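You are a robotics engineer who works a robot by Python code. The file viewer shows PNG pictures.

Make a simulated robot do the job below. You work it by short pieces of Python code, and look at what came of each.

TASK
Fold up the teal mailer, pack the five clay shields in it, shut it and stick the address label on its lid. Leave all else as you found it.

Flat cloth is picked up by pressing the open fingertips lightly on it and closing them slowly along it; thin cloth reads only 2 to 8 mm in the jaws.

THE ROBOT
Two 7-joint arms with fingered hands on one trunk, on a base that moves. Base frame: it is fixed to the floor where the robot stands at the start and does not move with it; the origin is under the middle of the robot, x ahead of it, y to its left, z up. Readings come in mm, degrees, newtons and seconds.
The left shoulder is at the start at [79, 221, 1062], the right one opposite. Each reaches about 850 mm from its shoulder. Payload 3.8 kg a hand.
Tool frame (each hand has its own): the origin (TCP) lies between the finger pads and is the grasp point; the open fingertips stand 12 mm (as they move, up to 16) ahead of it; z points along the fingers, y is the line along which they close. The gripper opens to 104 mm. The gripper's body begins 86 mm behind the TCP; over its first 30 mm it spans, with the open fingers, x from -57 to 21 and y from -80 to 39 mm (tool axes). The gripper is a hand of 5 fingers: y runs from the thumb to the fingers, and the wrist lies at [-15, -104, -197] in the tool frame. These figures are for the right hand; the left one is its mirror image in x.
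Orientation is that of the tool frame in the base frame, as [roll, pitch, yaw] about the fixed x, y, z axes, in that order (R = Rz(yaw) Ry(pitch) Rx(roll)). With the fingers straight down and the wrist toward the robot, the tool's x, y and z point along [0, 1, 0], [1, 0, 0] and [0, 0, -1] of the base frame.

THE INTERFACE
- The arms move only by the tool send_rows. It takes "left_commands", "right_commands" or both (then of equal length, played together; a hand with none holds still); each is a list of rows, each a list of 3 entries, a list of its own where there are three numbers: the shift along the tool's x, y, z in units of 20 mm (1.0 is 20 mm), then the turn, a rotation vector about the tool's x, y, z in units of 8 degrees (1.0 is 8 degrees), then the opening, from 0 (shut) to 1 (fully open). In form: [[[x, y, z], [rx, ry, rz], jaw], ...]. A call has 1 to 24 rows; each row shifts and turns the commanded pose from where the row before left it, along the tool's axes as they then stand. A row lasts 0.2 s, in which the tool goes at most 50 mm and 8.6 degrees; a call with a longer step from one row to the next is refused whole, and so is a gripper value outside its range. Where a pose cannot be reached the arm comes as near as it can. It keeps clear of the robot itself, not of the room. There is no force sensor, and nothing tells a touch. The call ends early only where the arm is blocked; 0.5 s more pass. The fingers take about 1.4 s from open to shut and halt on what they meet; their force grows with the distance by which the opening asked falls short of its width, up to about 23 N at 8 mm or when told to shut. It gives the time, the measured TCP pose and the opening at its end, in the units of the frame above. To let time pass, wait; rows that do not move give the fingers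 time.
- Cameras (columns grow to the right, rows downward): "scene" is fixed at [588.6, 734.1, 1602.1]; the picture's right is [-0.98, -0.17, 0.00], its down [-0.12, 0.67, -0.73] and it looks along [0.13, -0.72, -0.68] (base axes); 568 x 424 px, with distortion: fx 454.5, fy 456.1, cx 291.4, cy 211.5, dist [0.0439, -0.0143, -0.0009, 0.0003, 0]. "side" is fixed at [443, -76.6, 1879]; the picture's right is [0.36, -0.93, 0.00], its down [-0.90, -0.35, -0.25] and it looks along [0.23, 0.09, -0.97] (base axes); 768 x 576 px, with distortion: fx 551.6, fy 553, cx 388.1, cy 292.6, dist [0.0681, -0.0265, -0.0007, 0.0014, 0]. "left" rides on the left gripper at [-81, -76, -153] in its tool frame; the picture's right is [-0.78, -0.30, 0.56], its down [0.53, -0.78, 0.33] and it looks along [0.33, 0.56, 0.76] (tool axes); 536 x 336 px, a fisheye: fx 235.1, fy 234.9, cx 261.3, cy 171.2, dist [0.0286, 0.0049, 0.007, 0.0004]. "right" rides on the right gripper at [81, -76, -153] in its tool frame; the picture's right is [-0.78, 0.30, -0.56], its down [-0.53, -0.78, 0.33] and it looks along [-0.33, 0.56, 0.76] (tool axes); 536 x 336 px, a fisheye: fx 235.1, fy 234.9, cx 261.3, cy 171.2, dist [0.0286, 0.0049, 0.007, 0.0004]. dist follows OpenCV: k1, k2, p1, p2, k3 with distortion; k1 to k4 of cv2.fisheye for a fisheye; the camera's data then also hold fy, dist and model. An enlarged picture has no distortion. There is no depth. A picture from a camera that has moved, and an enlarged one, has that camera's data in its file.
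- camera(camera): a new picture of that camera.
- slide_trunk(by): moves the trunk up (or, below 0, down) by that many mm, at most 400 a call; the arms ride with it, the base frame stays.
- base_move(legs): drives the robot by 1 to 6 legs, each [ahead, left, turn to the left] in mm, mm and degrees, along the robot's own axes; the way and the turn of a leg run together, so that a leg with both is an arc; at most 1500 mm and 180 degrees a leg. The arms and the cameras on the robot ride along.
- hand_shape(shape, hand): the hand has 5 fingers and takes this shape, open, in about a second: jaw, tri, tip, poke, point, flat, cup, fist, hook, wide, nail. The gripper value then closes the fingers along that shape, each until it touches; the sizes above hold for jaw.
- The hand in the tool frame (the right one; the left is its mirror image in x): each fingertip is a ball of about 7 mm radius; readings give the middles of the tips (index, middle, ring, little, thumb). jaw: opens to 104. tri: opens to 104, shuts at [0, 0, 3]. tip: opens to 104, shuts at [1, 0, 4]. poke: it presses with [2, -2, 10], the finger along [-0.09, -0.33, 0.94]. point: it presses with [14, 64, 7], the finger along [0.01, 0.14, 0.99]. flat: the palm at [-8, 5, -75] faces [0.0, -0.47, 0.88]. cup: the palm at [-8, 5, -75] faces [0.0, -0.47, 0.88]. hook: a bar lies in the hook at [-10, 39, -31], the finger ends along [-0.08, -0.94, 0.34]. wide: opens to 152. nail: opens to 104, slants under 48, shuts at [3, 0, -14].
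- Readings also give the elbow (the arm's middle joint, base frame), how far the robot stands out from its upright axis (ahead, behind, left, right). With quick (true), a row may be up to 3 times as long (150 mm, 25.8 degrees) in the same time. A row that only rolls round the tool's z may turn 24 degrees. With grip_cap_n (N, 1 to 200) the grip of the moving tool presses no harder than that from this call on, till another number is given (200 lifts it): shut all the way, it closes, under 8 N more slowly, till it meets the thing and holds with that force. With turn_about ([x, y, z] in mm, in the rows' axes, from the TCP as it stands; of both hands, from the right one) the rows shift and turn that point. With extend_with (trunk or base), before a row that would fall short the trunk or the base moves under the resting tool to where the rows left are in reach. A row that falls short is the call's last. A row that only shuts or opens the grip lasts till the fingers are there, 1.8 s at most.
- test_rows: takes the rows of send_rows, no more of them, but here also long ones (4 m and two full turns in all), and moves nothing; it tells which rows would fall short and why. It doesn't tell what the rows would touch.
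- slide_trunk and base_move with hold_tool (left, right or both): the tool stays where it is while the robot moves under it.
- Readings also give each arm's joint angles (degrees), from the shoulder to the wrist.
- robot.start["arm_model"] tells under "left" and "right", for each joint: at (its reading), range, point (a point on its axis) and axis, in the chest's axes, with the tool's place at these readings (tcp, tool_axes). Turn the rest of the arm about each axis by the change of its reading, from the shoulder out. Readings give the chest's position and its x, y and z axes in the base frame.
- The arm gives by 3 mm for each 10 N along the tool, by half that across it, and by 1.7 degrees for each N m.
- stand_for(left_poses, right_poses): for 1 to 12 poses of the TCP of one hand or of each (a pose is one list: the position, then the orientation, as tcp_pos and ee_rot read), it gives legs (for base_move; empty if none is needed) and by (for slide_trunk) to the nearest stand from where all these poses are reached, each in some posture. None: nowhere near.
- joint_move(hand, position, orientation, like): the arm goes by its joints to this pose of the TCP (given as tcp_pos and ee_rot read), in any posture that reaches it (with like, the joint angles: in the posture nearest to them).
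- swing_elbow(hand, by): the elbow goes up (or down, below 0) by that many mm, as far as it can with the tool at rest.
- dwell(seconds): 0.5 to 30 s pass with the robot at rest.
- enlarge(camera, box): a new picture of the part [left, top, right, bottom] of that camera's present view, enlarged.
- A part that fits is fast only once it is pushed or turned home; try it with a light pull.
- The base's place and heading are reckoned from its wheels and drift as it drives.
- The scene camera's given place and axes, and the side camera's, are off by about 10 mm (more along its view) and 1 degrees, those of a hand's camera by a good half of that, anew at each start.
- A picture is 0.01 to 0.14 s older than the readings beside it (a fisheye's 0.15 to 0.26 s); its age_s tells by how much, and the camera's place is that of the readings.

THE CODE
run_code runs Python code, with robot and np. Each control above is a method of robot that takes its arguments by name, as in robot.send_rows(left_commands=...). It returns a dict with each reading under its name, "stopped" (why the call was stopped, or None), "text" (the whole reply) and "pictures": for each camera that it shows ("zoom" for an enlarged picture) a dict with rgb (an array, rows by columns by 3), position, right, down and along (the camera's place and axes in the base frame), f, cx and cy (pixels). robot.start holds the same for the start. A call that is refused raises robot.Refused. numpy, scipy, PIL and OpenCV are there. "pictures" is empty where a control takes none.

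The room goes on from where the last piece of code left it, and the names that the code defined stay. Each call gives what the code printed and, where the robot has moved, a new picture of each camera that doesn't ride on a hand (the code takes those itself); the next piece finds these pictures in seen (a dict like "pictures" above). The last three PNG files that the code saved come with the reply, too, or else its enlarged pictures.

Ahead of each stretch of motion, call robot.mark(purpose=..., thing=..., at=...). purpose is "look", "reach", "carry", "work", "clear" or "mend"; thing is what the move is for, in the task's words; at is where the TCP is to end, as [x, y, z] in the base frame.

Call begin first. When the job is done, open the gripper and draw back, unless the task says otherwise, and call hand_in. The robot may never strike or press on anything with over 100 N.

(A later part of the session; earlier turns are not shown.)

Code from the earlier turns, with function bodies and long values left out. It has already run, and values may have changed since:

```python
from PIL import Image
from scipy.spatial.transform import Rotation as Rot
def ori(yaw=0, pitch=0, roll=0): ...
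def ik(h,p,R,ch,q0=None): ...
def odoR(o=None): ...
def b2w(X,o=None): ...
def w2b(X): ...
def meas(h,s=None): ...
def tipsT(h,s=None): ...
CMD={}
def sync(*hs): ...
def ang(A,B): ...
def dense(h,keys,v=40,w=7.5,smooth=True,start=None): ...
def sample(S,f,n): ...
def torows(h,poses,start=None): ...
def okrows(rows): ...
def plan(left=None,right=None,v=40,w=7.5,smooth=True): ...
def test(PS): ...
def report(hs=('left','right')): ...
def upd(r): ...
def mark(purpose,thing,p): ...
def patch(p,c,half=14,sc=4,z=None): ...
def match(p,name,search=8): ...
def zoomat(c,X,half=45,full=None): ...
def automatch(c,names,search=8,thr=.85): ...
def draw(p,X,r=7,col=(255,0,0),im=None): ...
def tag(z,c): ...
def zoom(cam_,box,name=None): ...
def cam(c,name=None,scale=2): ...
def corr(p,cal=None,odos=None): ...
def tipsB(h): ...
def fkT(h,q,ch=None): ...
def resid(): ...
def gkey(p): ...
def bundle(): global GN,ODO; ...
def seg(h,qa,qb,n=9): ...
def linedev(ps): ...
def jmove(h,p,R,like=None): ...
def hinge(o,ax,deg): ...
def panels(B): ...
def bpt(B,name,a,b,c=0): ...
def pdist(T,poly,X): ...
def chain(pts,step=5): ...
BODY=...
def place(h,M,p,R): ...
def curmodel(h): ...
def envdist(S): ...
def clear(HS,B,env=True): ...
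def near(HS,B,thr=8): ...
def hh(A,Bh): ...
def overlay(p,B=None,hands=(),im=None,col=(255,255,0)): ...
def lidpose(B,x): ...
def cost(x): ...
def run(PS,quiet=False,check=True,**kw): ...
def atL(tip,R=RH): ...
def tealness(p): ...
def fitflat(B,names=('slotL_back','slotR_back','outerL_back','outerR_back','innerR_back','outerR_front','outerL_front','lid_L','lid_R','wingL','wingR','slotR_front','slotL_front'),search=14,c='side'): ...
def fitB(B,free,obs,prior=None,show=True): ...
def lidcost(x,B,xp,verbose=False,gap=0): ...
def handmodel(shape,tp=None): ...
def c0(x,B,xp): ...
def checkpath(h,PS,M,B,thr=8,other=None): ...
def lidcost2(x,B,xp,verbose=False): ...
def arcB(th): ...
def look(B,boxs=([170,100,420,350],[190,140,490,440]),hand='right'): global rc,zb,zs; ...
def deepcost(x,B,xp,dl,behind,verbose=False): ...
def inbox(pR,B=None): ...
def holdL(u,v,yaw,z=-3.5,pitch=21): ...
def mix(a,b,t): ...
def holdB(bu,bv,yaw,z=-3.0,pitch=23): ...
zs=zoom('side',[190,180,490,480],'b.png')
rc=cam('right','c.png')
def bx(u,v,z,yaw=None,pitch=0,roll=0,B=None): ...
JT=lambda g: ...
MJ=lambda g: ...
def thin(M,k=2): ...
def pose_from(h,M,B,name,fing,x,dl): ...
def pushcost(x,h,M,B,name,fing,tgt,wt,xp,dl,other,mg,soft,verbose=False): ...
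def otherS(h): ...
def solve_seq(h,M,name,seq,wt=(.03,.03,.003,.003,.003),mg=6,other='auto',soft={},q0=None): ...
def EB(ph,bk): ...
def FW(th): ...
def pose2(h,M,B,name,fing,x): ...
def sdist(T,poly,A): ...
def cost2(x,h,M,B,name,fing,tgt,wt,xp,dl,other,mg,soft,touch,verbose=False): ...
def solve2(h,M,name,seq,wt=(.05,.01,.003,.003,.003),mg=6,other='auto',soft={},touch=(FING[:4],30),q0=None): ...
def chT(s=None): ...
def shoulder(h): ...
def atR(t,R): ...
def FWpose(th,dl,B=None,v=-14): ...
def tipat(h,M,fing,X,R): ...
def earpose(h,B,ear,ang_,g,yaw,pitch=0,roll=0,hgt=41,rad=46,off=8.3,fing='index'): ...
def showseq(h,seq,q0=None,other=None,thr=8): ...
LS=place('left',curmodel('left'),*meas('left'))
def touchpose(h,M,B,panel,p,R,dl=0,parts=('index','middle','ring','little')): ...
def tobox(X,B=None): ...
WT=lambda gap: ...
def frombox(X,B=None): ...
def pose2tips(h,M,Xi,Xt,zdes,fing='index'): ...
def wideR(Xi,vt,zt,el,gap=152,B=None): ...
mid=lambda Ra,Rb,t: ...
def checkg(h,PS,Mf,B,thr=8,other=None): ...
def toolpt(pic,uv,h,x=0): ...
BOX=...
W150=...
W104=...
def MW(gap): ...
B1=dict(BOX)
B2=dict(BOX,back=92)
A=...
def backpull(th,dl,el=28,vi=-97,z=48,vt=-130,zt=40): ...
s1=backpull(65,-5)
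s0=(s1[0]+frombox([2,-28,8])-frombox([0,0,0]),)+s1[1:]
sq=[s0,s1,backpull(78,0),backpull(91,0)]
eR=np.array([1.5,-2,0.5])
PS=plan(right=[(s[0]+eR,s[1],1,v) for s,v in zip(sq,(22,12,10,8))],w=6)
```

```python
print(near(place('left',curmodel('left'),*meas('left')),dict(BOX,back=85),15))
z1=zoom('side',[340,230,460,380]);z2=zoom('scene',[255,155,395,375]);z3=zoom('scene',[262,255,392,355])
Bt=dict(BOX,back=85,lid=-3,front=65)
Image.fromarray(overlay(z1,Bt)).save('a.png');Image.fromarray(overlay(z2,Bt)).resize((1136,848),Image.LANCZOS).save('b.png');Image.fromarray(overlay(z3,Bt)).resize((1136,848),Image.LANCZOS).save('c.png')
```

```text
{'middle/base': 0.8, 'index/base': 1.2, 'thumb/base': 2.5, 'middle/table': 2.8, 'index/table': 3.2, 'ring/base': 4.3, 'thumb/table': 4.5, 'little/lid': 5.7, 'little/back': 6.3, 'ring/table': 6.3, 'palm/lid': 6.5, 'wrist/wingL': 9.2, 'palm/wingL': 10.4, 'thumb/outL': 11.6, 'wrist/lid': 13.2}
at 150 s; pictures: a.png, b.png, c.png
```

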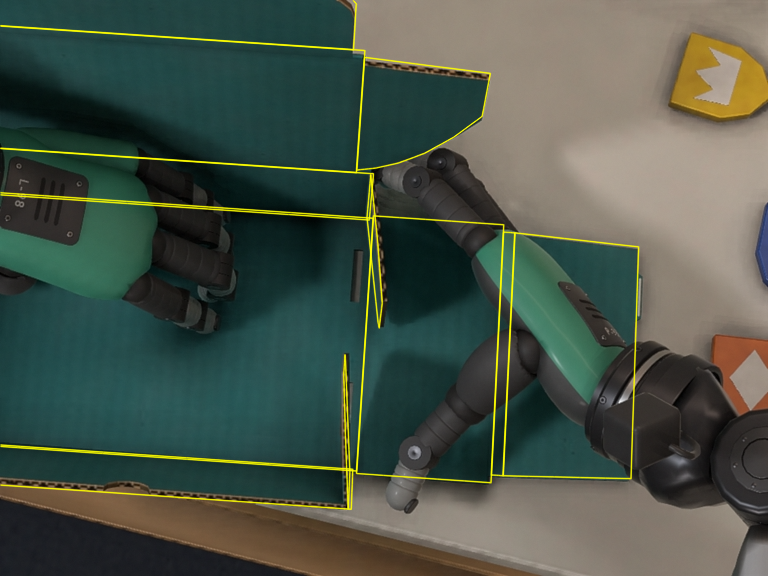

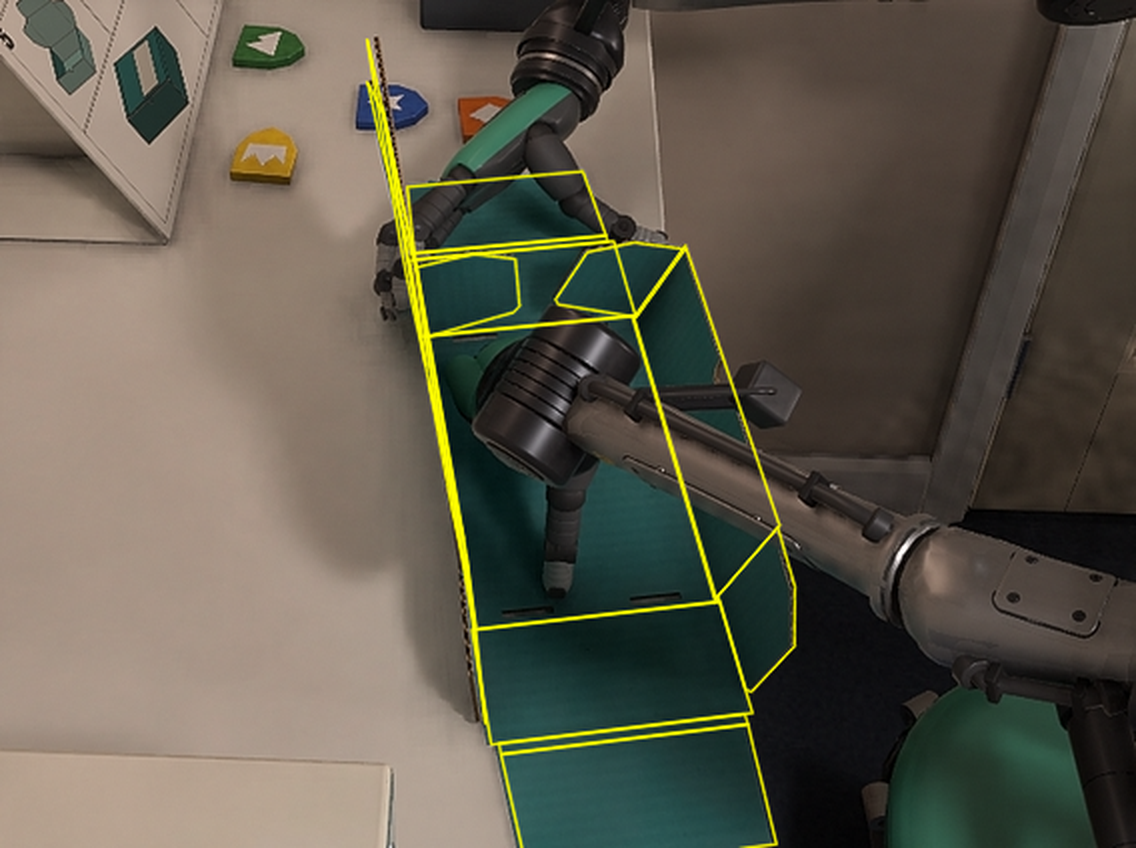

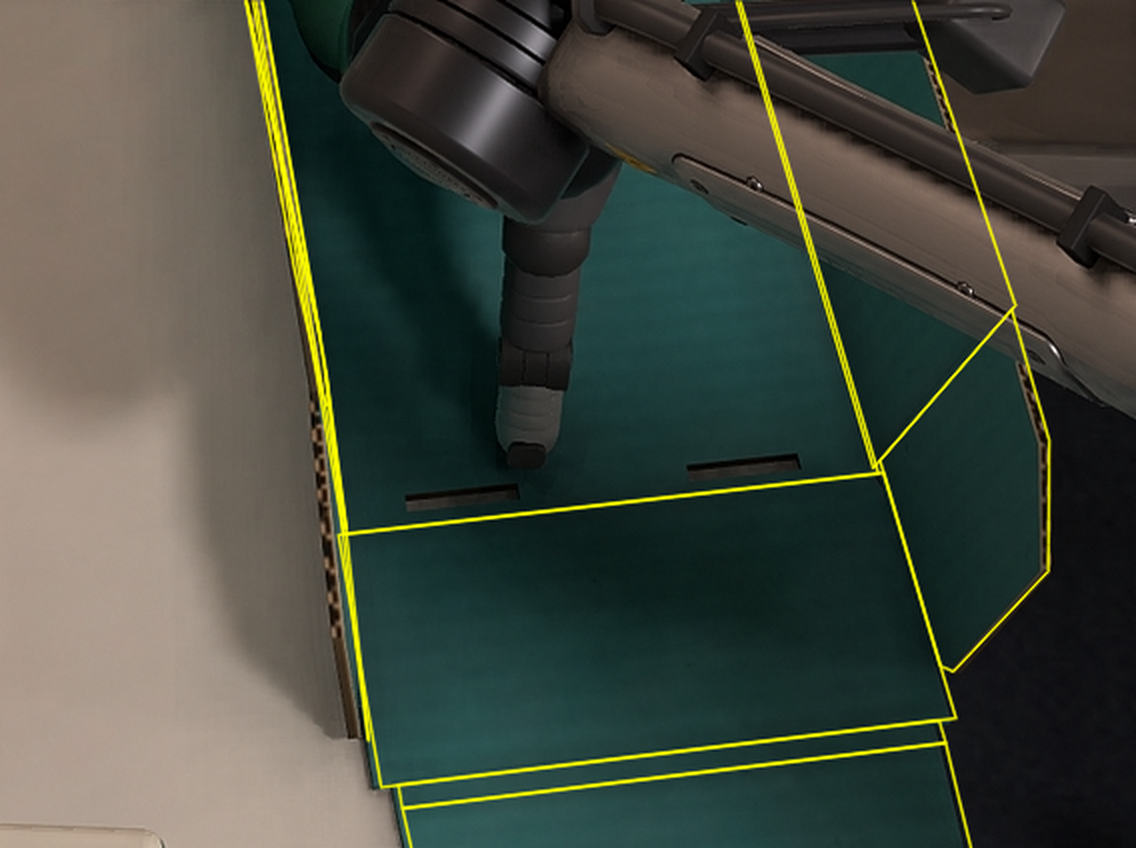

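```python
p,R=CMD['right'];e_u=np.array([np.cos(np.radians(BOX['yaw'])),np.sin(np.radians(BOX['yaw'])),0]);e_v=np.array([-e_u[1],e_u[0],0])
mark('clear','back wall of the teal mailer',p+14*e_u)
r=run(plan(right=[(p+14*e_u,R,1,4)],w=6))
z1=zoom('side',[300,190,460,380]);z2=zoom('scene',[225,155,395,375])
Bt=dict(BOX,back=76,lid=0,front=66)
Image.fromarray(overlay(z1,Bt)).save('a.png');Image.fromarray(overlay(z2,Bt)).resize((1136,848),Image.LANCZOS).save('b.png')
```

```text
right tcp [ -39.6 -102.5   34. ] err [ 0.6  0.  -1.6] rot err [-0.1 -0.1  0.2] gap 151.6 q [ 36.  25. -19.  61.  98. -67. -14.] elbow [-401. -309.  167.]
   tips [[40.5, -82.9, 47.7], [43.8, -88.6, 31.7], [49.2, -100.0, 18.7], [51.0, -125.3, 13.3], [-112.8, -144.0, 39.4]]
at 151 s; pictures: scene, side, a.png, b.png
```

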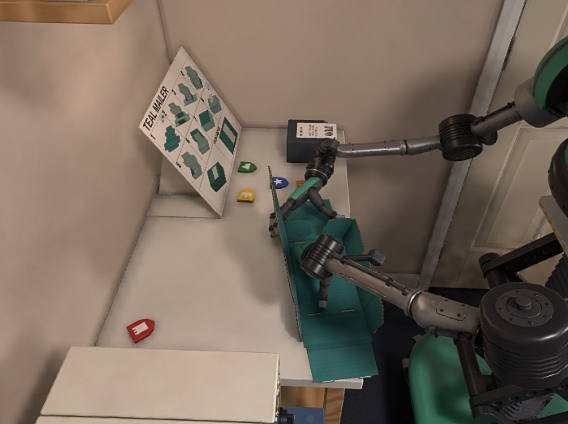

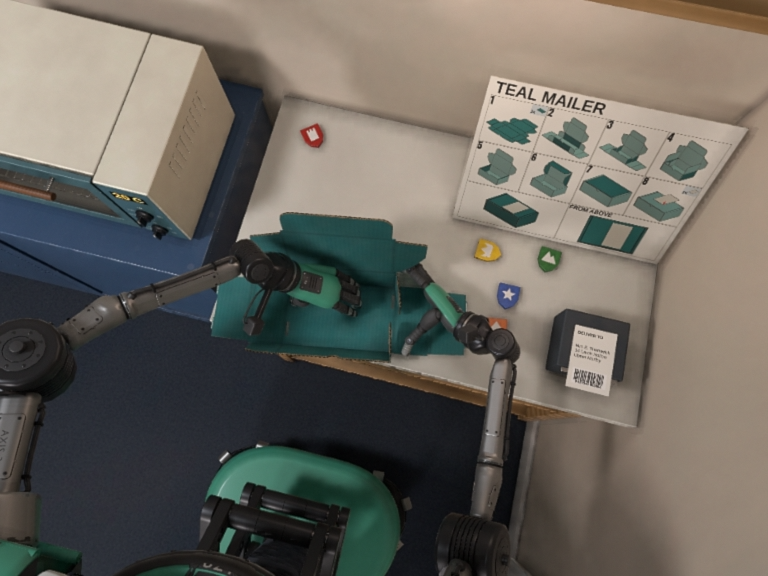

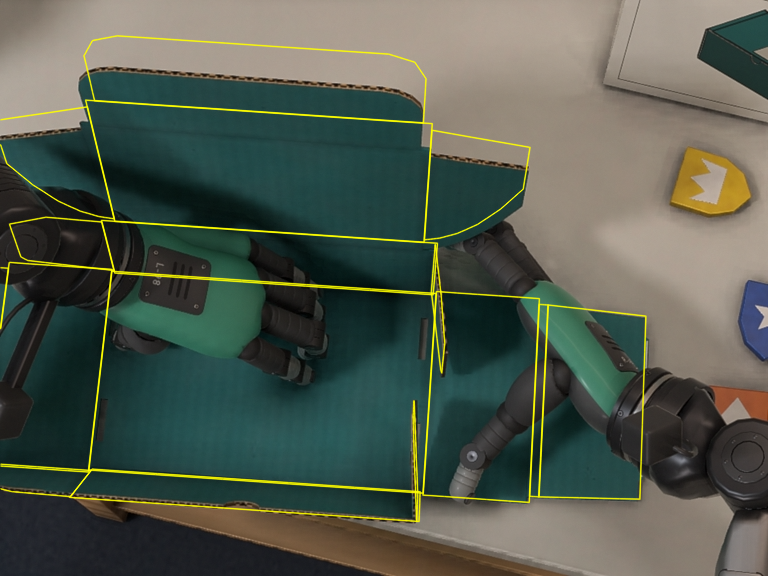

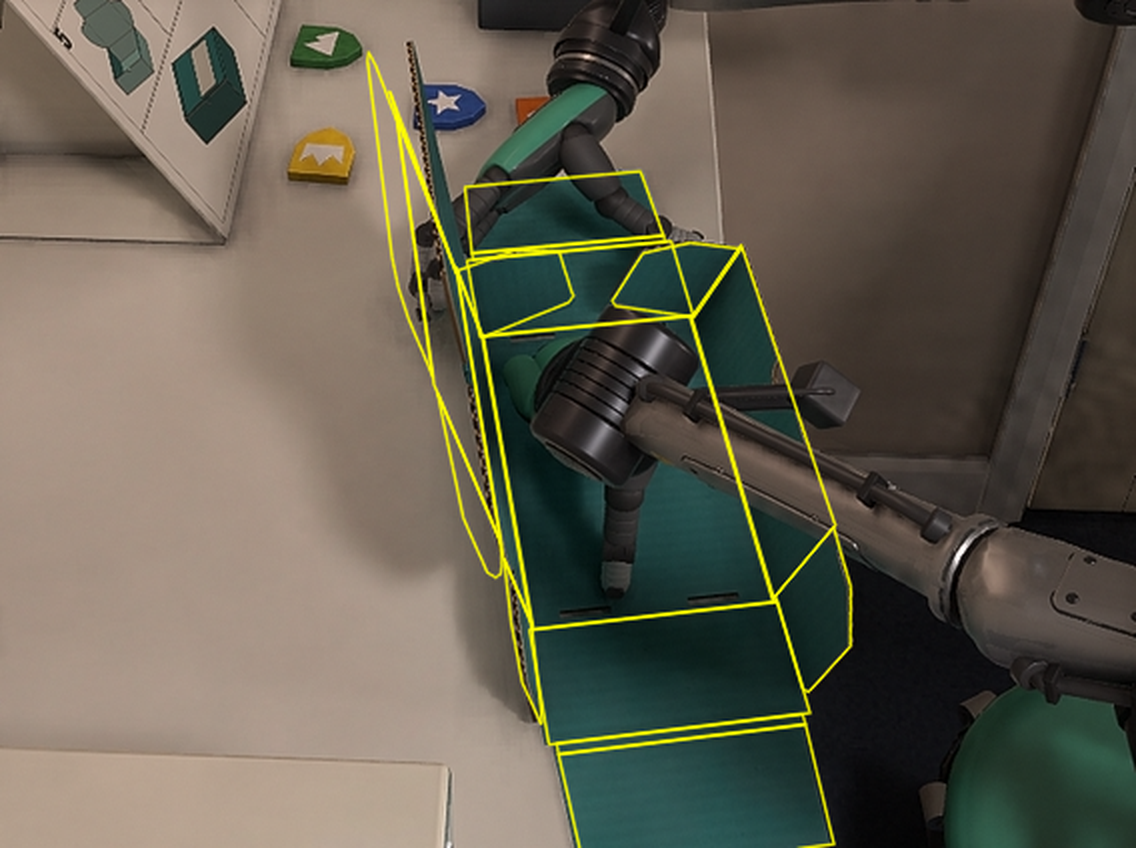

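```python
BOX.update(back=80.5,lid=0,front=66.5,efR=96,wingR=-5)
def appr(h,psi,e,rho):
    ps,e_,r_=np.radians([psi,e,rho]);z=np.array([np.cos(e_)*np.cos(ps),np.cos(e_)*np.sin(ps),-np.sin(e_)])
    y0=np.array([np.sin(ps),-np.cos(ps),0]);up=np.cross(y0,z)
    if h=='left': y0=-y0
    y=y0*np.cos(r_)+up*np.sin(r_);return np.c_[np.cross(y,z),y,z]
W0={'index':[(12,26,-82,10),(9,33,-29,9.5),(7,20,-7,8.5),(6,7,4,7.3)],'middle':[(-10,28,-84,10),(-11,42,-28,9.5),(-11,23,-5,8.5),(-11,7,4,7.3)],'ring':[(-30,24,-85,10),(-28,36,-31,9.5),(-28,22,-9,8.5),(-27,8,0,7.3)],'little':[(-47,12,-88,10),(-45,24,-45,9),(-43,19,-26,8),(-42,10,-12,7)],'thumb':[(4,-22,-92,15),(2,-36,-50,12),(1,-27,-10,9.5),(0,-8,3,7.5)]}
_MW=MW
def MG(gap):
    if gap>=104: return _MW(gap)
    t=gap/104;o={}
    for k in W0:
        a=np.array(W0[k],float);b=np.array(W104[k],float);c=a+(b-a)*t
        if k!='thumb': c[1,1]+=5*4*t*(1-t);c[2,1]+=3*4*t*(1-t)
        o[k]=chain([tuple(x) for x in c],4)
    o.update(BODY);return o
BT=dict(BOX,u=-70,v=4,yaw=-12,front=88)
def side(B,S,al,ph): return dict(B,**{'out'+S:al,'sp'+S:ph/2,'in'+S:ph/2})
def sidetip(B,S,ub,r,off=8.3): return bpt(B,'in'+S,ub,(1 if S=='L' else -1)*(182.5+r),-off)
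def sw1(h,B,al,ph,ub,r,psi,e,rho,gap,dl=0):
    S=h[0].upper();s=1 if h=='right' else -1;Bx=side(B,S,al,ph);M=MG(gap)
    p,R=tipat(h,M,'index',sidetip(Bx,S,ub,r),appr(h,B['yaw']+s*psi,e,rho))
    return touchpose(h,M,Bx,'in'+S,p,R,dl,('index','middle','ring'))+(M,Bx,gap)
def sw2(h,B,al,ph,ub,r,st,tof=0,dl=0,psi=90):
    S=h[0].upper();s=1 if h=='right' else -1;Bx=side(B,S,al,ph)
    F=tobox(sidetip(Bx,S,ub,r,8.3-dl),B)[0];Tt=tobox(bpt(Bx,'out'+S,ub,-s*(108+st),-8.5-tof),B)[0]
    d=F-Tt;gap=max(0,np.linalg.norm(d)-15);pt=np.degrees(np.arctan2(d[2],s*d[1]));R=ori(B['yaw']+s*psi,pt)
    return frombox((F+Tt)/2,B)-R[:,2]*3.2,R,MG(gap),Bx,gap
LH=bx(-20,50,26,0,-18,B=BT);LS2=place('left',MG(100),*LH)
K=[sw1('right',BT,0,0,-46,34,96,14,0,104,-12),sw1('right',BT,20,11,-46,28,96,16,5,100),sw1('right',BT,40,24,-44,26,94,20,25,88),sw1('right',BT,57,38,-34,26,92,25,55,70),
   sw2('right',BT,68,55,-14,30,48,6,psi=86),sw2('right',BT,82,70,-8,36,50,psi=86),sw2('right',BT,89,95,-8,42,50,psi=86),sw2('right',BT,89,135,-8,42,44,psi=88),sw2('right',BT,89,165,-8,42,34,psi=90),sw2('right',BT,90,180,-8,42,28,psi=90)]
showseq('right',K,other=LS2,thr=6)
print([(round(k[4]),round(float(np.degrees(np.arcsin(k[1][2,1]))))) for k in K])
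showseq('left',[LH+(MG(100),BT)],thr=12)
```

```text
[-219. -197.  -37.] [-14.  11.  20.  90. 102. -65. -20.] e 0 d 481 oth 264 {}
[-214. -188.   25.] [-17.  13.  21. 103. 101. -63. -15.] e 0 d 435 oth 211 {'index/inR': -0.0}
[-196. -172.   45.] [-12.  11.  19. 101. 106. -65. -34.] e 0 d 442 oth 169 {'index/inR': 0.0}
[-157. -154.   58.] [  1.  13.  15.  89. 111. -75. -63.] e 0 d 486 oth 131 {'index/inR': -0.0, 'middle/inR': 2.5}
[-112. -125.   71.] [  20.   10.   11.   62.  119.  -93. -101.] e 0 d 561 oth 104 {'wrist/table': -23.9, 'index/inR': -1.0, 'middle/inR': -0.3, 'ring/inR': 4.8}
[-100. -100.   76.] [ 17.  18.   1.  81. 107. -77. -87.] e 0 d 510 oth 71 {'index/inR': -0.9, 'middle/inR': -0.6, 'thumb/outR': 0.8, 'ring/inR': 4.0}
[-97. -84.  68.] [ 25.  33. -19.  93.  92. -66. -64.] e 0 d 472 oth 55 {'middle/inR': -1.0, 'index/inR': -0.7, 'thumb/outR': 0.7, 'ring/inR': 2.9}
[-97. -85.  50.] [ 45.  41. -45.  93.  83. -66. -46.] e 0 d 472 oth 49 {'middle/inR': -1.2, 'index/inR': -0.7, 'thumb/outR': 0.5, 'ring/inR': 1.8}
[-99. -92.  37.] [ 55.  42. -58.  90.  82. -67. -42.] e 0 d 480 oth 56 {'middle/inR': -0.7, 'index/inR': -0.7, 'thumb/outR': 0.5, 'ring/inR': 1.6}
[-100.  -97.   31.] [ 55.  43. -59.  90.  84. -65. -44.] e 0 d 480 oth 63 {'index/efR': -2.7, 'middle/inR': -0.6, 'index/inR': -0.5, 'thumb/outR': 0.5, 'ring/inR': 0.7, 'middle/efR': 1.3, 'little/inR': 3.5, 'middle/outR': 5.4, 'index/outR': 5.5}
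[(104, 0), (100, 5), (88, 23), (70, 48), (47, 75), (46, 53), (47, 27), (35, 4), (18, -4), (8, -4)]
[-79.  57.  26.] [ 75.  26. -85.  85.  57. -72.  51.] e 0 d 497 oth None {'thumb/front': -9.1, 'middle/base': -4.7, 'index/base': -4.3, 'middle/table': -2.7, 'index/table': -2.3, 'ring/base': -1.2, 'ring/table': 0.8, 'middle/back': 10.5}
at 151 s; pictures: none, as the robot has not moved
```

```python
ML=lambda g:MG(104*g);MRw=lambda g:MG(152*g)
pL,RL=CMD['left']
PIN=bx(-72,50,17.5,0,-12)
PIN0=bx(-78,50,84,-8,-3);PIN1=bx(-77,50,30,0,-3)
kl=[(pL+[0,0,14],RL,1,7),(pL+[-4,0,50],mid(RL,PIN0[1],.06),1,18),(pL+[-25,2,88],mid(RL,PIN0[1],.4),.85,30),PIN0+(.62,25),PIN1+(.55,20)]
pR,RR=CMD['right']
K0=K[0];WAIT=(K0[0]+[-28,-25,22],K0[1])
kr=[(pR-26*e_v+8*e_u+[0,0,6],RR,.95,12),(pR-70*e_v-15*e_u+[0,0,28],mid(RR,WAIT[1],.1),.8,25),(np.array([-150,-232,58.]),mid(RR,WAIT[1],.55),.684,35),(np.array([-232,-228,35.]),mid(RR,WAIT[1],.9),.684,35),WAIT+(.684,25)]
PS=plan(left=kl,right=kr,w=7.5)
checkg('left',PS,ML,BOX,thr=9);checkg('right',PS,MRw,BOX,thr=12)
test(PS)
showseq('left',[PIN0+(ML(.62),BOX),PIN1+(ML(.55),BOX),PIN+(MG(2),dict(BOX,front=90)),bx(-67,50,16,0,-12,B=BT)+(MG(2),BT)],thr=9)
```

```text
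left 19 rows {'middle/base': (-4.0, 0), 'index/base': (-3.5, 0), 'middle/table': (-2.0, 0), 'index/table': (-1.5, 0), 'ring/base': (-0.1, 0), 'thumb/base': (1.5, 0), 'ring/table': (1.9, 0), 'thumb/table': (3.5, 0), 'thumb/outL': (8.3, 0)}
right 19 rows {'index/wingR': (5.6, 0), 'little/table': (6.6, 0), 'index/back': (10.1, 0), 'index/ebR': (10.7, 0)}
left 19 rows: every row is in reach
left fingertips at the last pose, as now bent (base frame): [[602.0, 117.0, 824.0], [597.0, 133.0, 824.0], [593.0, 150.0, 827.0], [587.0, 164.0, 847.0], [487.0, 88.0, 832.0]]
right 19 rows: every row is in reach
right fingertips at the last pose, as now bent (base frame): [[565.0, -172.0, 793.0], [566.0, -175.0, 776.0], [568.0, -182.0, 761.0], [560.0, -205.0, 749.0], [400.0, -177.0, 787.0]]
[-154.   35.   84.] [ 81.  31. -93. 116.  40. -85.  90.] e 0 d 382 oth None {}
[-153.   36.   30.] [ 69.  28. -89. 110.  30. -89.  94.] e 0 d 406 oth None {}
[-149.   36.   18.] [ 71.  27. -89. 103.  41. -84.  89.] e 0 d 433 oth None {'middle/front': -6.6, 'index/front': -6.6, 'ring/front': -4.8, 'little/front': -0.1, 'middle/base': 2.6, 'index/base': 2.6, 'index/table': 4.6, 'middle/table': 4.7, 'thumb/front': 6.2, 'ring/base': 6.3, 'little/efL': 8.1, 'ring/table': 8.5}
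[-125.   67.   16.] [ 66.  34. -81. 102.  43. -73.  59.] e 0 d 436 oth None {'middle/front': -1.3, 'index/front': -1.3, 'ring/front': 0.7, 'thumb/front': 0.7, 'middle/base': 1.1, 'index/base': 1.1, 'middle/table': 3.1, 'index/table': 3.1, 'ring/base': 4.8, 'little/front': 5.7, 'ring/table': 6.8, 'thumb/table': 7.5, 'thumb/base': 8.5}
at 151 s; pictures: scene, side
```

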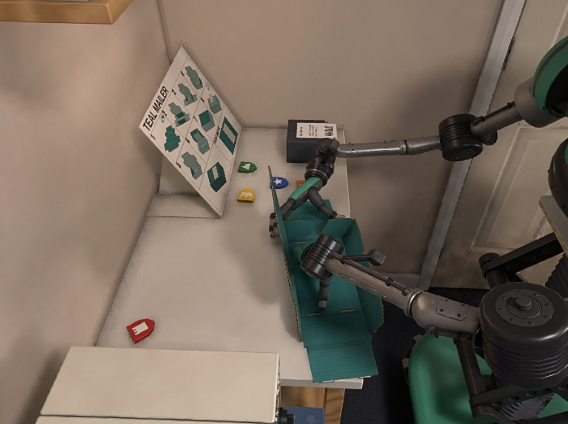

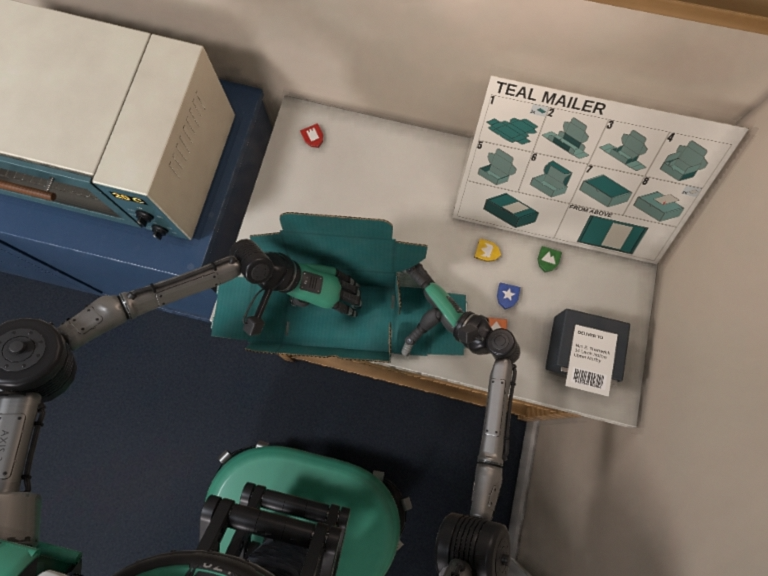

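```python
mark('reach','front wall of the teal mailer',PIN1[0])
r=run(PS,grip_cap_n=24)
look(BOX,([230,170,430,370],[210,210,490,420]),'left')
```

```text
left tcp [-154.2   36.2   29.2] err [-0.8  0.6 -0.8] rot err [ 0.1  0.1 -0. ] gap 58.1 q [ 102.   20. -122.  110.   50.  -71.  115.] elbow [-276.  323.  397.]
   tips [[-118.8, 36.7, 23.5], [-121.1, 52.3, 23.1], [-122.2, 68.6, 27.6], [-124.1, 85.3, 39.3], [-189.5, 29.9, 27.6]]
right tcp [-246.9 -220.9  -17.3] err [ 0.3  1.  -2. ] rot err [ 0.3  0.1 -0.1] gap 103.1 q [-24.  25.  15.  95. 119. -57. -23.] elbow [-666. -325.  143.]
   tips [[-190.1, -223.0, -12.2], [-188.3, -225.5, -28.6], [-188.8, -233.7, -43.8], [-195.1, -254.1, -55.1], [-305.1, -213.0, -17.9]]
at 155 s; pictures: scene, side, a.png, b.png, c.png
```

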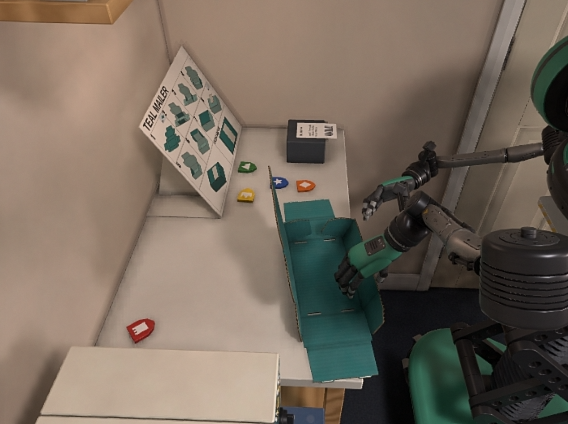

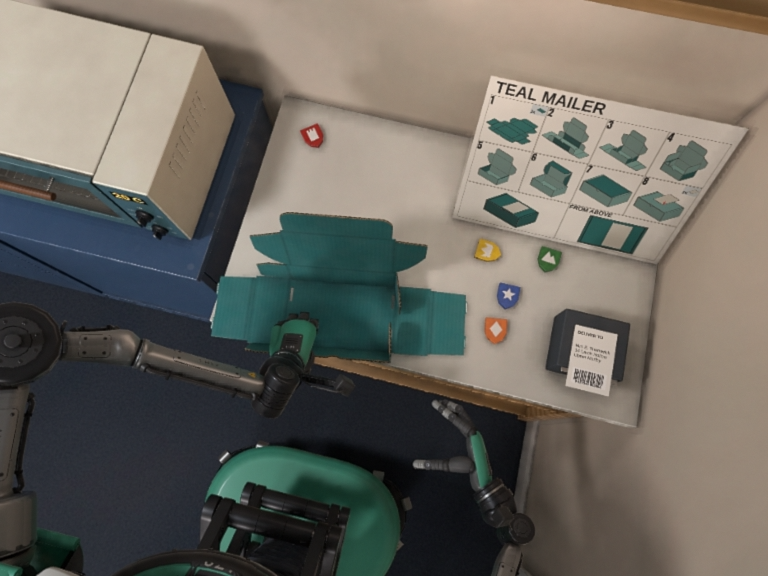

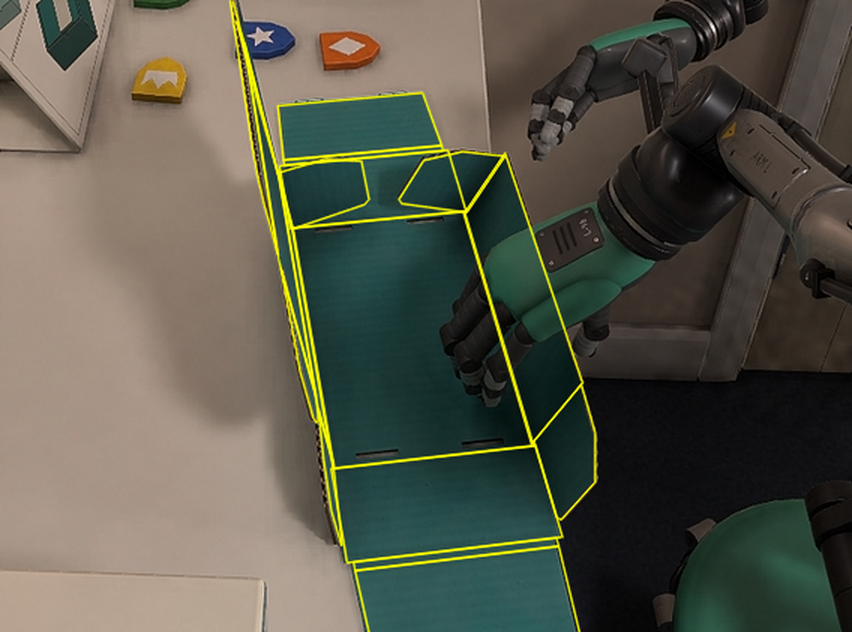

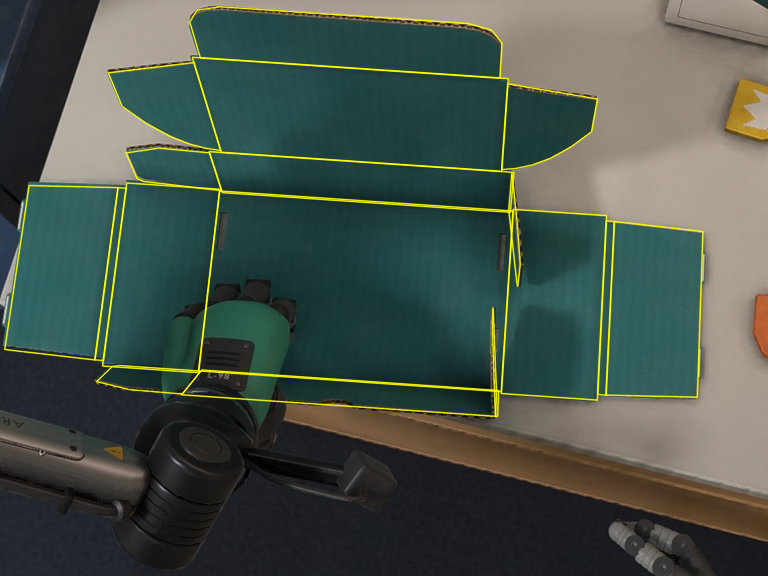

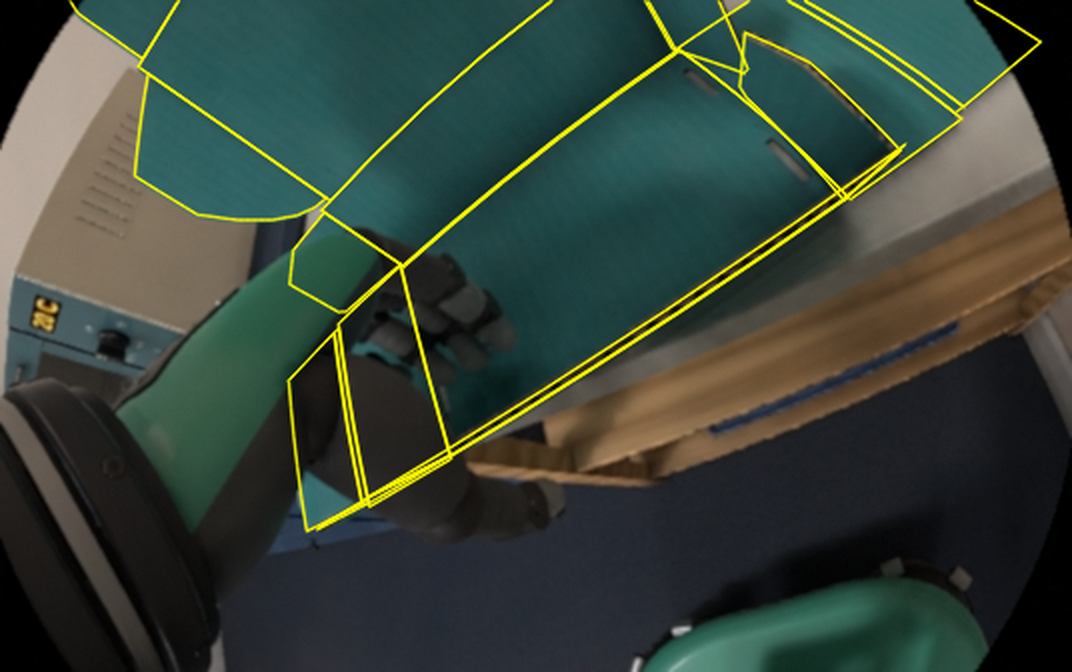

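```python
PIN=bx(-70,50,19,0,-12)
PS=plan(left=[(PIN[0]+[0,0,2],mid(CMD['left'][1],PIN[1],.8),.15,8),PIN+(0,5)],w=5)
PS['left']+=[PIN+(0.0,)]*3
r=run(PS)
print(np.round(tobox(tipsT('left')),1))
look(dict(BOX,front=88),([230,170,430,370],[210,210,490,420]),'left')
```

```text
left tcp [-147.    36.9   18.8] err [-0.5  0.  -0.2] rot err [ 0.3 -0.4 -0.1] gap 13.3 q [ 100.   20. -119.  104.   59.  -66.  105.] elbow [-275.  324.  389.]
   tips [[-143.1, 31.4, 14.7], [-142.5, 47.8, 14.0], [-146.7, 64.2, 17.4], [-146.2, 79.5, 29.3], [-159.4, 34.2, 21.7]]
[[-67.5  44.   14.7]
 [-64.2  60.1  14. ]
 [-65.4  76.9  17.4]
 [-62.3  92.   29.3]
 [-83.1  49.6  21.7]]
at 158 s; pictures: scene, side, a.png, b.png, c.png
```

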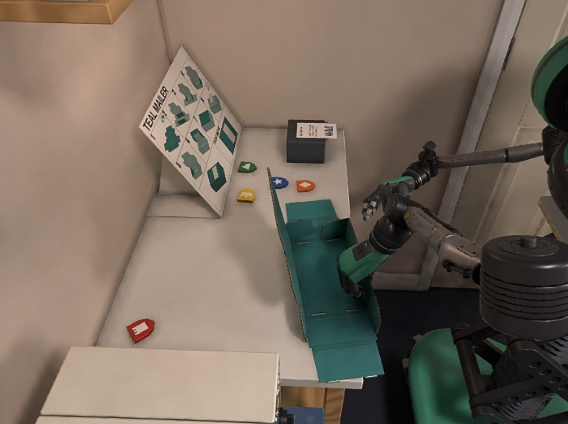

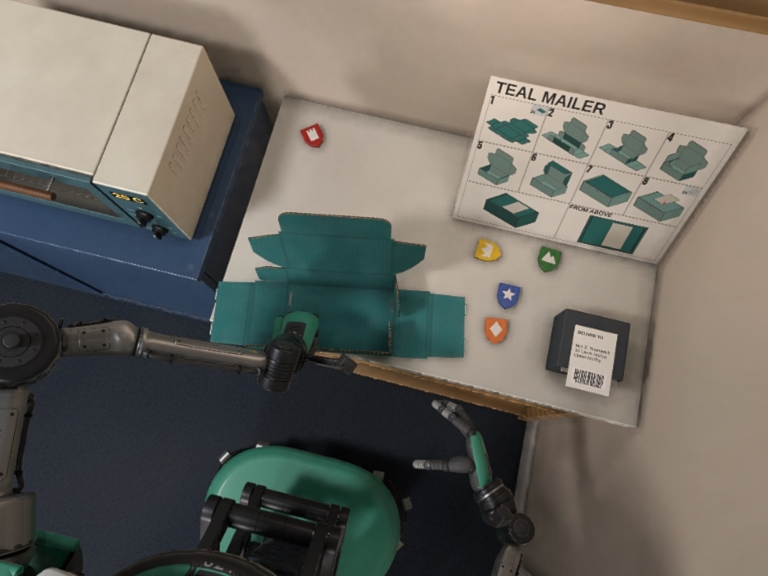

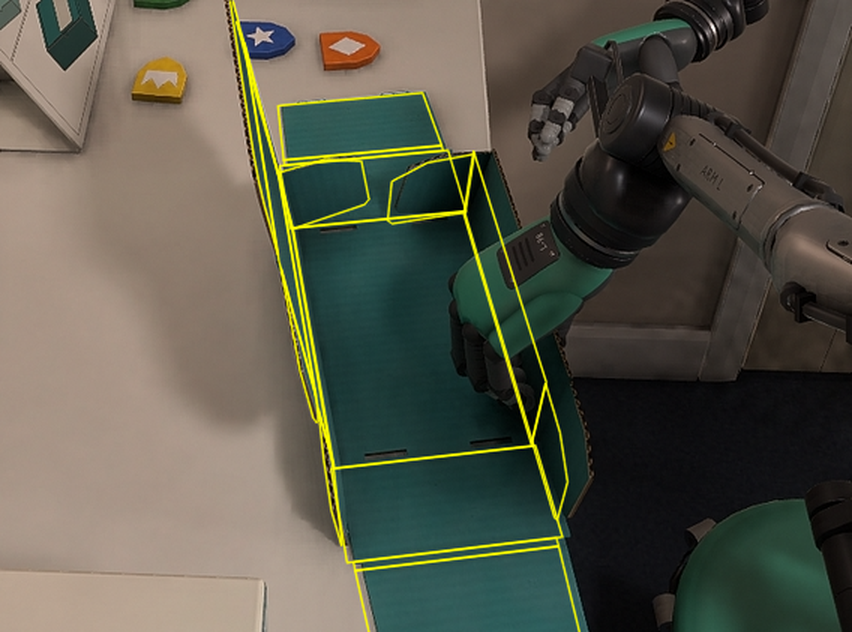

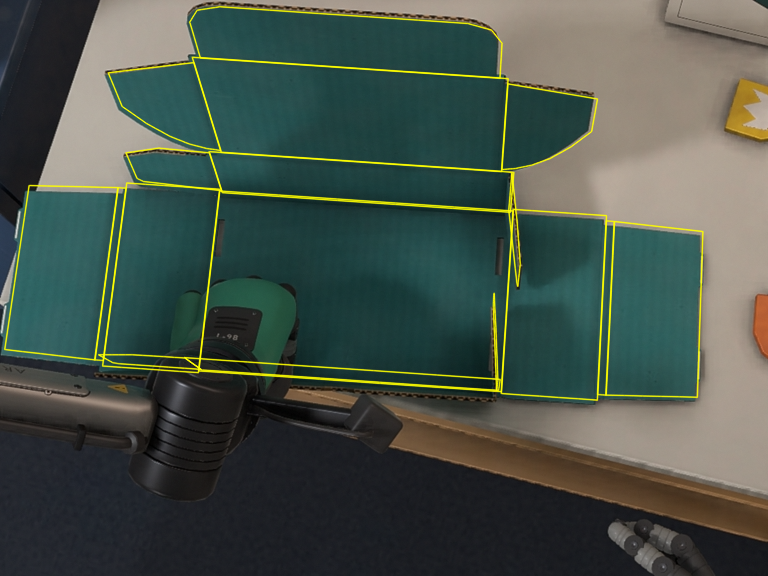

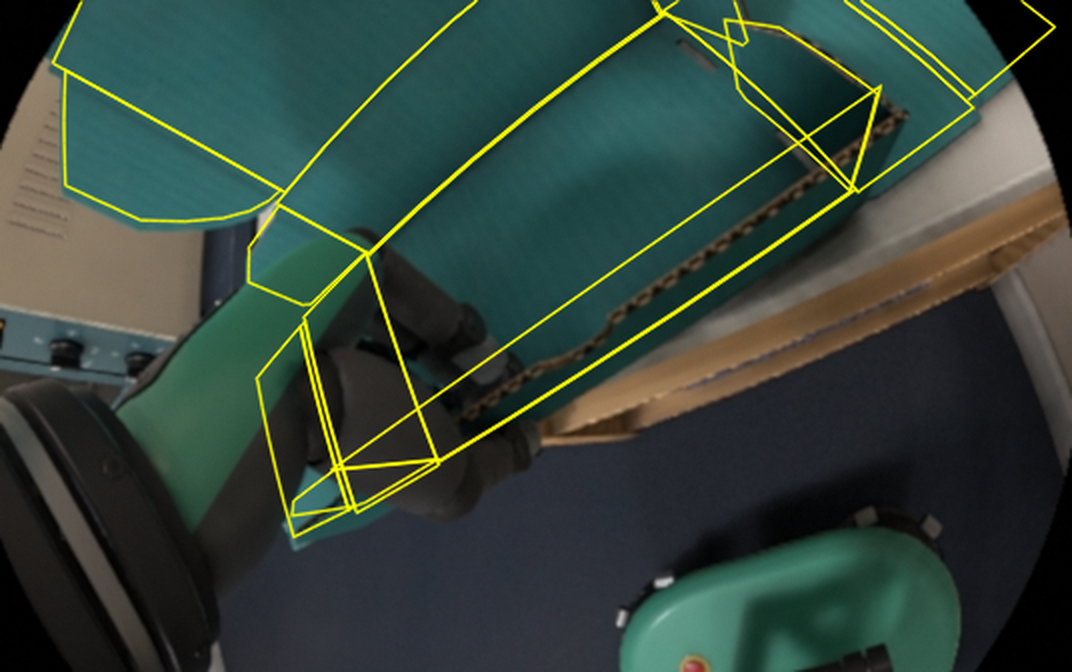

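```python
BOX=fitB(dict(BOX,front=79),['u','v','yaw','front','back'],[(zs,'inR',61,-247.5,702,237),(zs,'inR',-61,-247.5,697,399),(zs,'outR',68,-176.5,604,220),(zs,'outR',-68,-176.5,597,402),(zs,'inL',61,247.5,24,191),(zs,'outL',68,176.5,124,188),(zs,'front',-133.2,-106,494,401),(zs,'wingR',257,-97.5,509,76),(rc,'front',-133.2,-106,906/2,114/2)])
def boxT(B): T=panels(dict(B,tilt=0))['base'][0].copy();return T
def rebox(pR,B0,B1):
    T=boxT(B1)@np.linalg.inv(boxT(B0));return T[:3,:3]@pR[0]+T[:3,3],T[:3,:3]@pR[1]
def rotabout(pR,c,axis,deg):
    Q=Rot.from_rotvec(np.radians(deg)*np.array(axis)/np.linalg.norm(axis)).as_matrix();return c+Q@(pR[0]-c),Q@pR[1]
hp=CMD['left'];ev=boxT(BOX)[:3,1]
hp2=rotabout(hp,bpt(BOX,'base',-66.7,0),ev,10)
BT=dict(BOX,u=-70,v=4,yaw=-12,front=88)
Bm=dict(BOX,u=(BOX['u']-70)/2,v=(BOX['v']+4)/2,yaw=(BOX['yaw']-12)/2)
k1=rebox(rotabout(hp,bpt(BOX,'base',-66.7,0),ev,5),BOX,Bm);k2=rebox(hp2,BOX,BT)
showseq('left',[k1+(curmodel('left'),dict(Bm,front=84)),k2+(curmodel('left'),BT)],thr=8)
print(near(place('right',MG(104),*CMD['right']),BT,25))
PS=plan(left=[k1+(0,8),k2+(0,8)],w=3);test(PS)
```

```text
{'u': -72.5, 'v': -0.2, 'yaw': 10.2, 'front': 81.5, 'back': 78.2} res [-0.9 -1.8 -0.8  1.   0.3 -0.7 -0.8  1.2  2.2  0.   0.4  0.1  2.6 -3.4 -1.9 -0.1  0.9  0.7]
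[-135.   52.   19.] [ 74.  30. -89. 100.  50. -77.  73.] e 0 d 445 oth None {'index/front': -2.5, 'thumb/front': -0.9, 'ring/front': 0.2, 'middle/front': 0.7, 'middle/base': 4.2, 'index/base': 5.3, 'little/front': 5.6, 'middle/table': 6.2, 'index/table': 7.3, 'ring/base': 7.6}
[-122.   66.   19.] [ 73.  30. -85.  93.  58. -76.  53.] e 0 d 470 oth None {'index/front': -2.3, 'thumb/front': -1.3, 'ring/front': 0.4, 'middle/front': 0.9, 'middle/base': 3.5, 'index/base': 4.8, 'middle/table': 5.5, 'little/front': 6.0, 'index/table': 6.8, 'ring/base': 6.9}
{'index/inR': 4.1, 'middle/inR': 19.5}
left 10 rows: every row is in reach
left fingertips at the last pose, as now bent (base frame): [[571.0, 133.0, 816.0], [574.0, 150.0, 816.0], [577.0, 166.0, 819.0], [582.0, 181.0, 830.0], [560.0, 139.0, 823.0]]
at 158 s; pictures: scene, side
```

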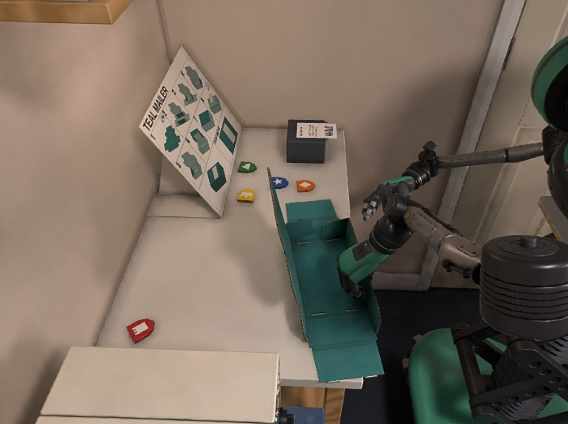

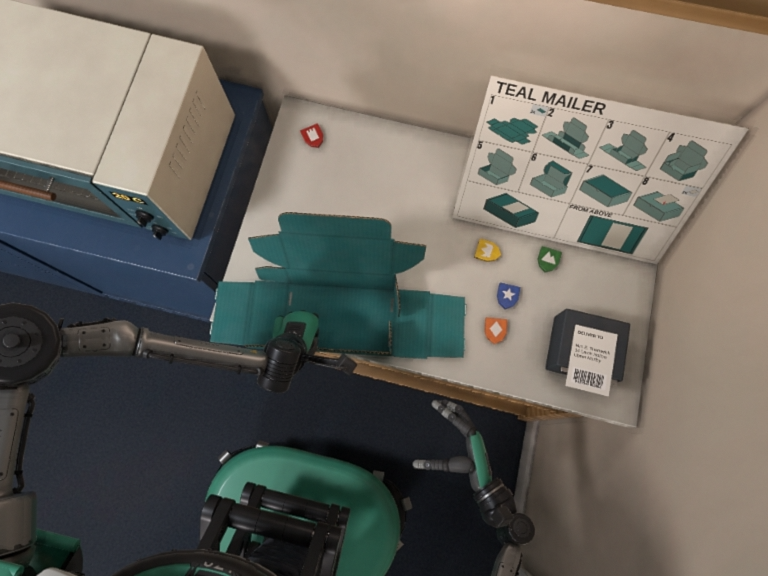

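```python
k1=(k1[0]+[0,0,1],k1[1])
pR,RR=CMD['right']
PS=plan(left=[k1+(0,8),k2+(0,8)],right=[(np.array([-235,-210,K0[0][2]-1]),RR,.684,10),(K0[0],K0[1],.684,10)],w=3)
mark('carry','teal mailer',k2[0])
r=run(PS)
look(BT,([230,170,430,370],[210,210,510,435]),'left')
```

```text
left tcp [-120.4   66.6   20.4] err [1.2 1.  1.7] rot err [-0.2 -0.7  0. ] gap 0.2 q [ 100.   25. -118.   94.   76.  -55.   63.] elbow [-284.  345.  390.]
   tips [[-121.8, 61.1, 16.5], [-120.0, 77.5, 17.9], [-114.2, 92.6, 21.3], [-105.8, 106.1, 30.2], [-132.8, 67.9, 23.4]]
right tcp [-217.9 -194.8  -39.3] err [ 1.3  2.1 -2. ] rot err [0.2 0.  0. ] gap 103.1 q [-17.  23.  10.  90. 116. -54. -24.] elbow [-638. -314.  125.]
   tips [[-161.1, -196.8, -34.1], [-159.3, -199.3, -50.5], [-159.8, -207.6, -65.7], [-166.0, -227.9, -77.1], [-276.1, -187.0, -40.0]]
at 161 s; pictures: scene, side, a.png, b.png, c.png
```

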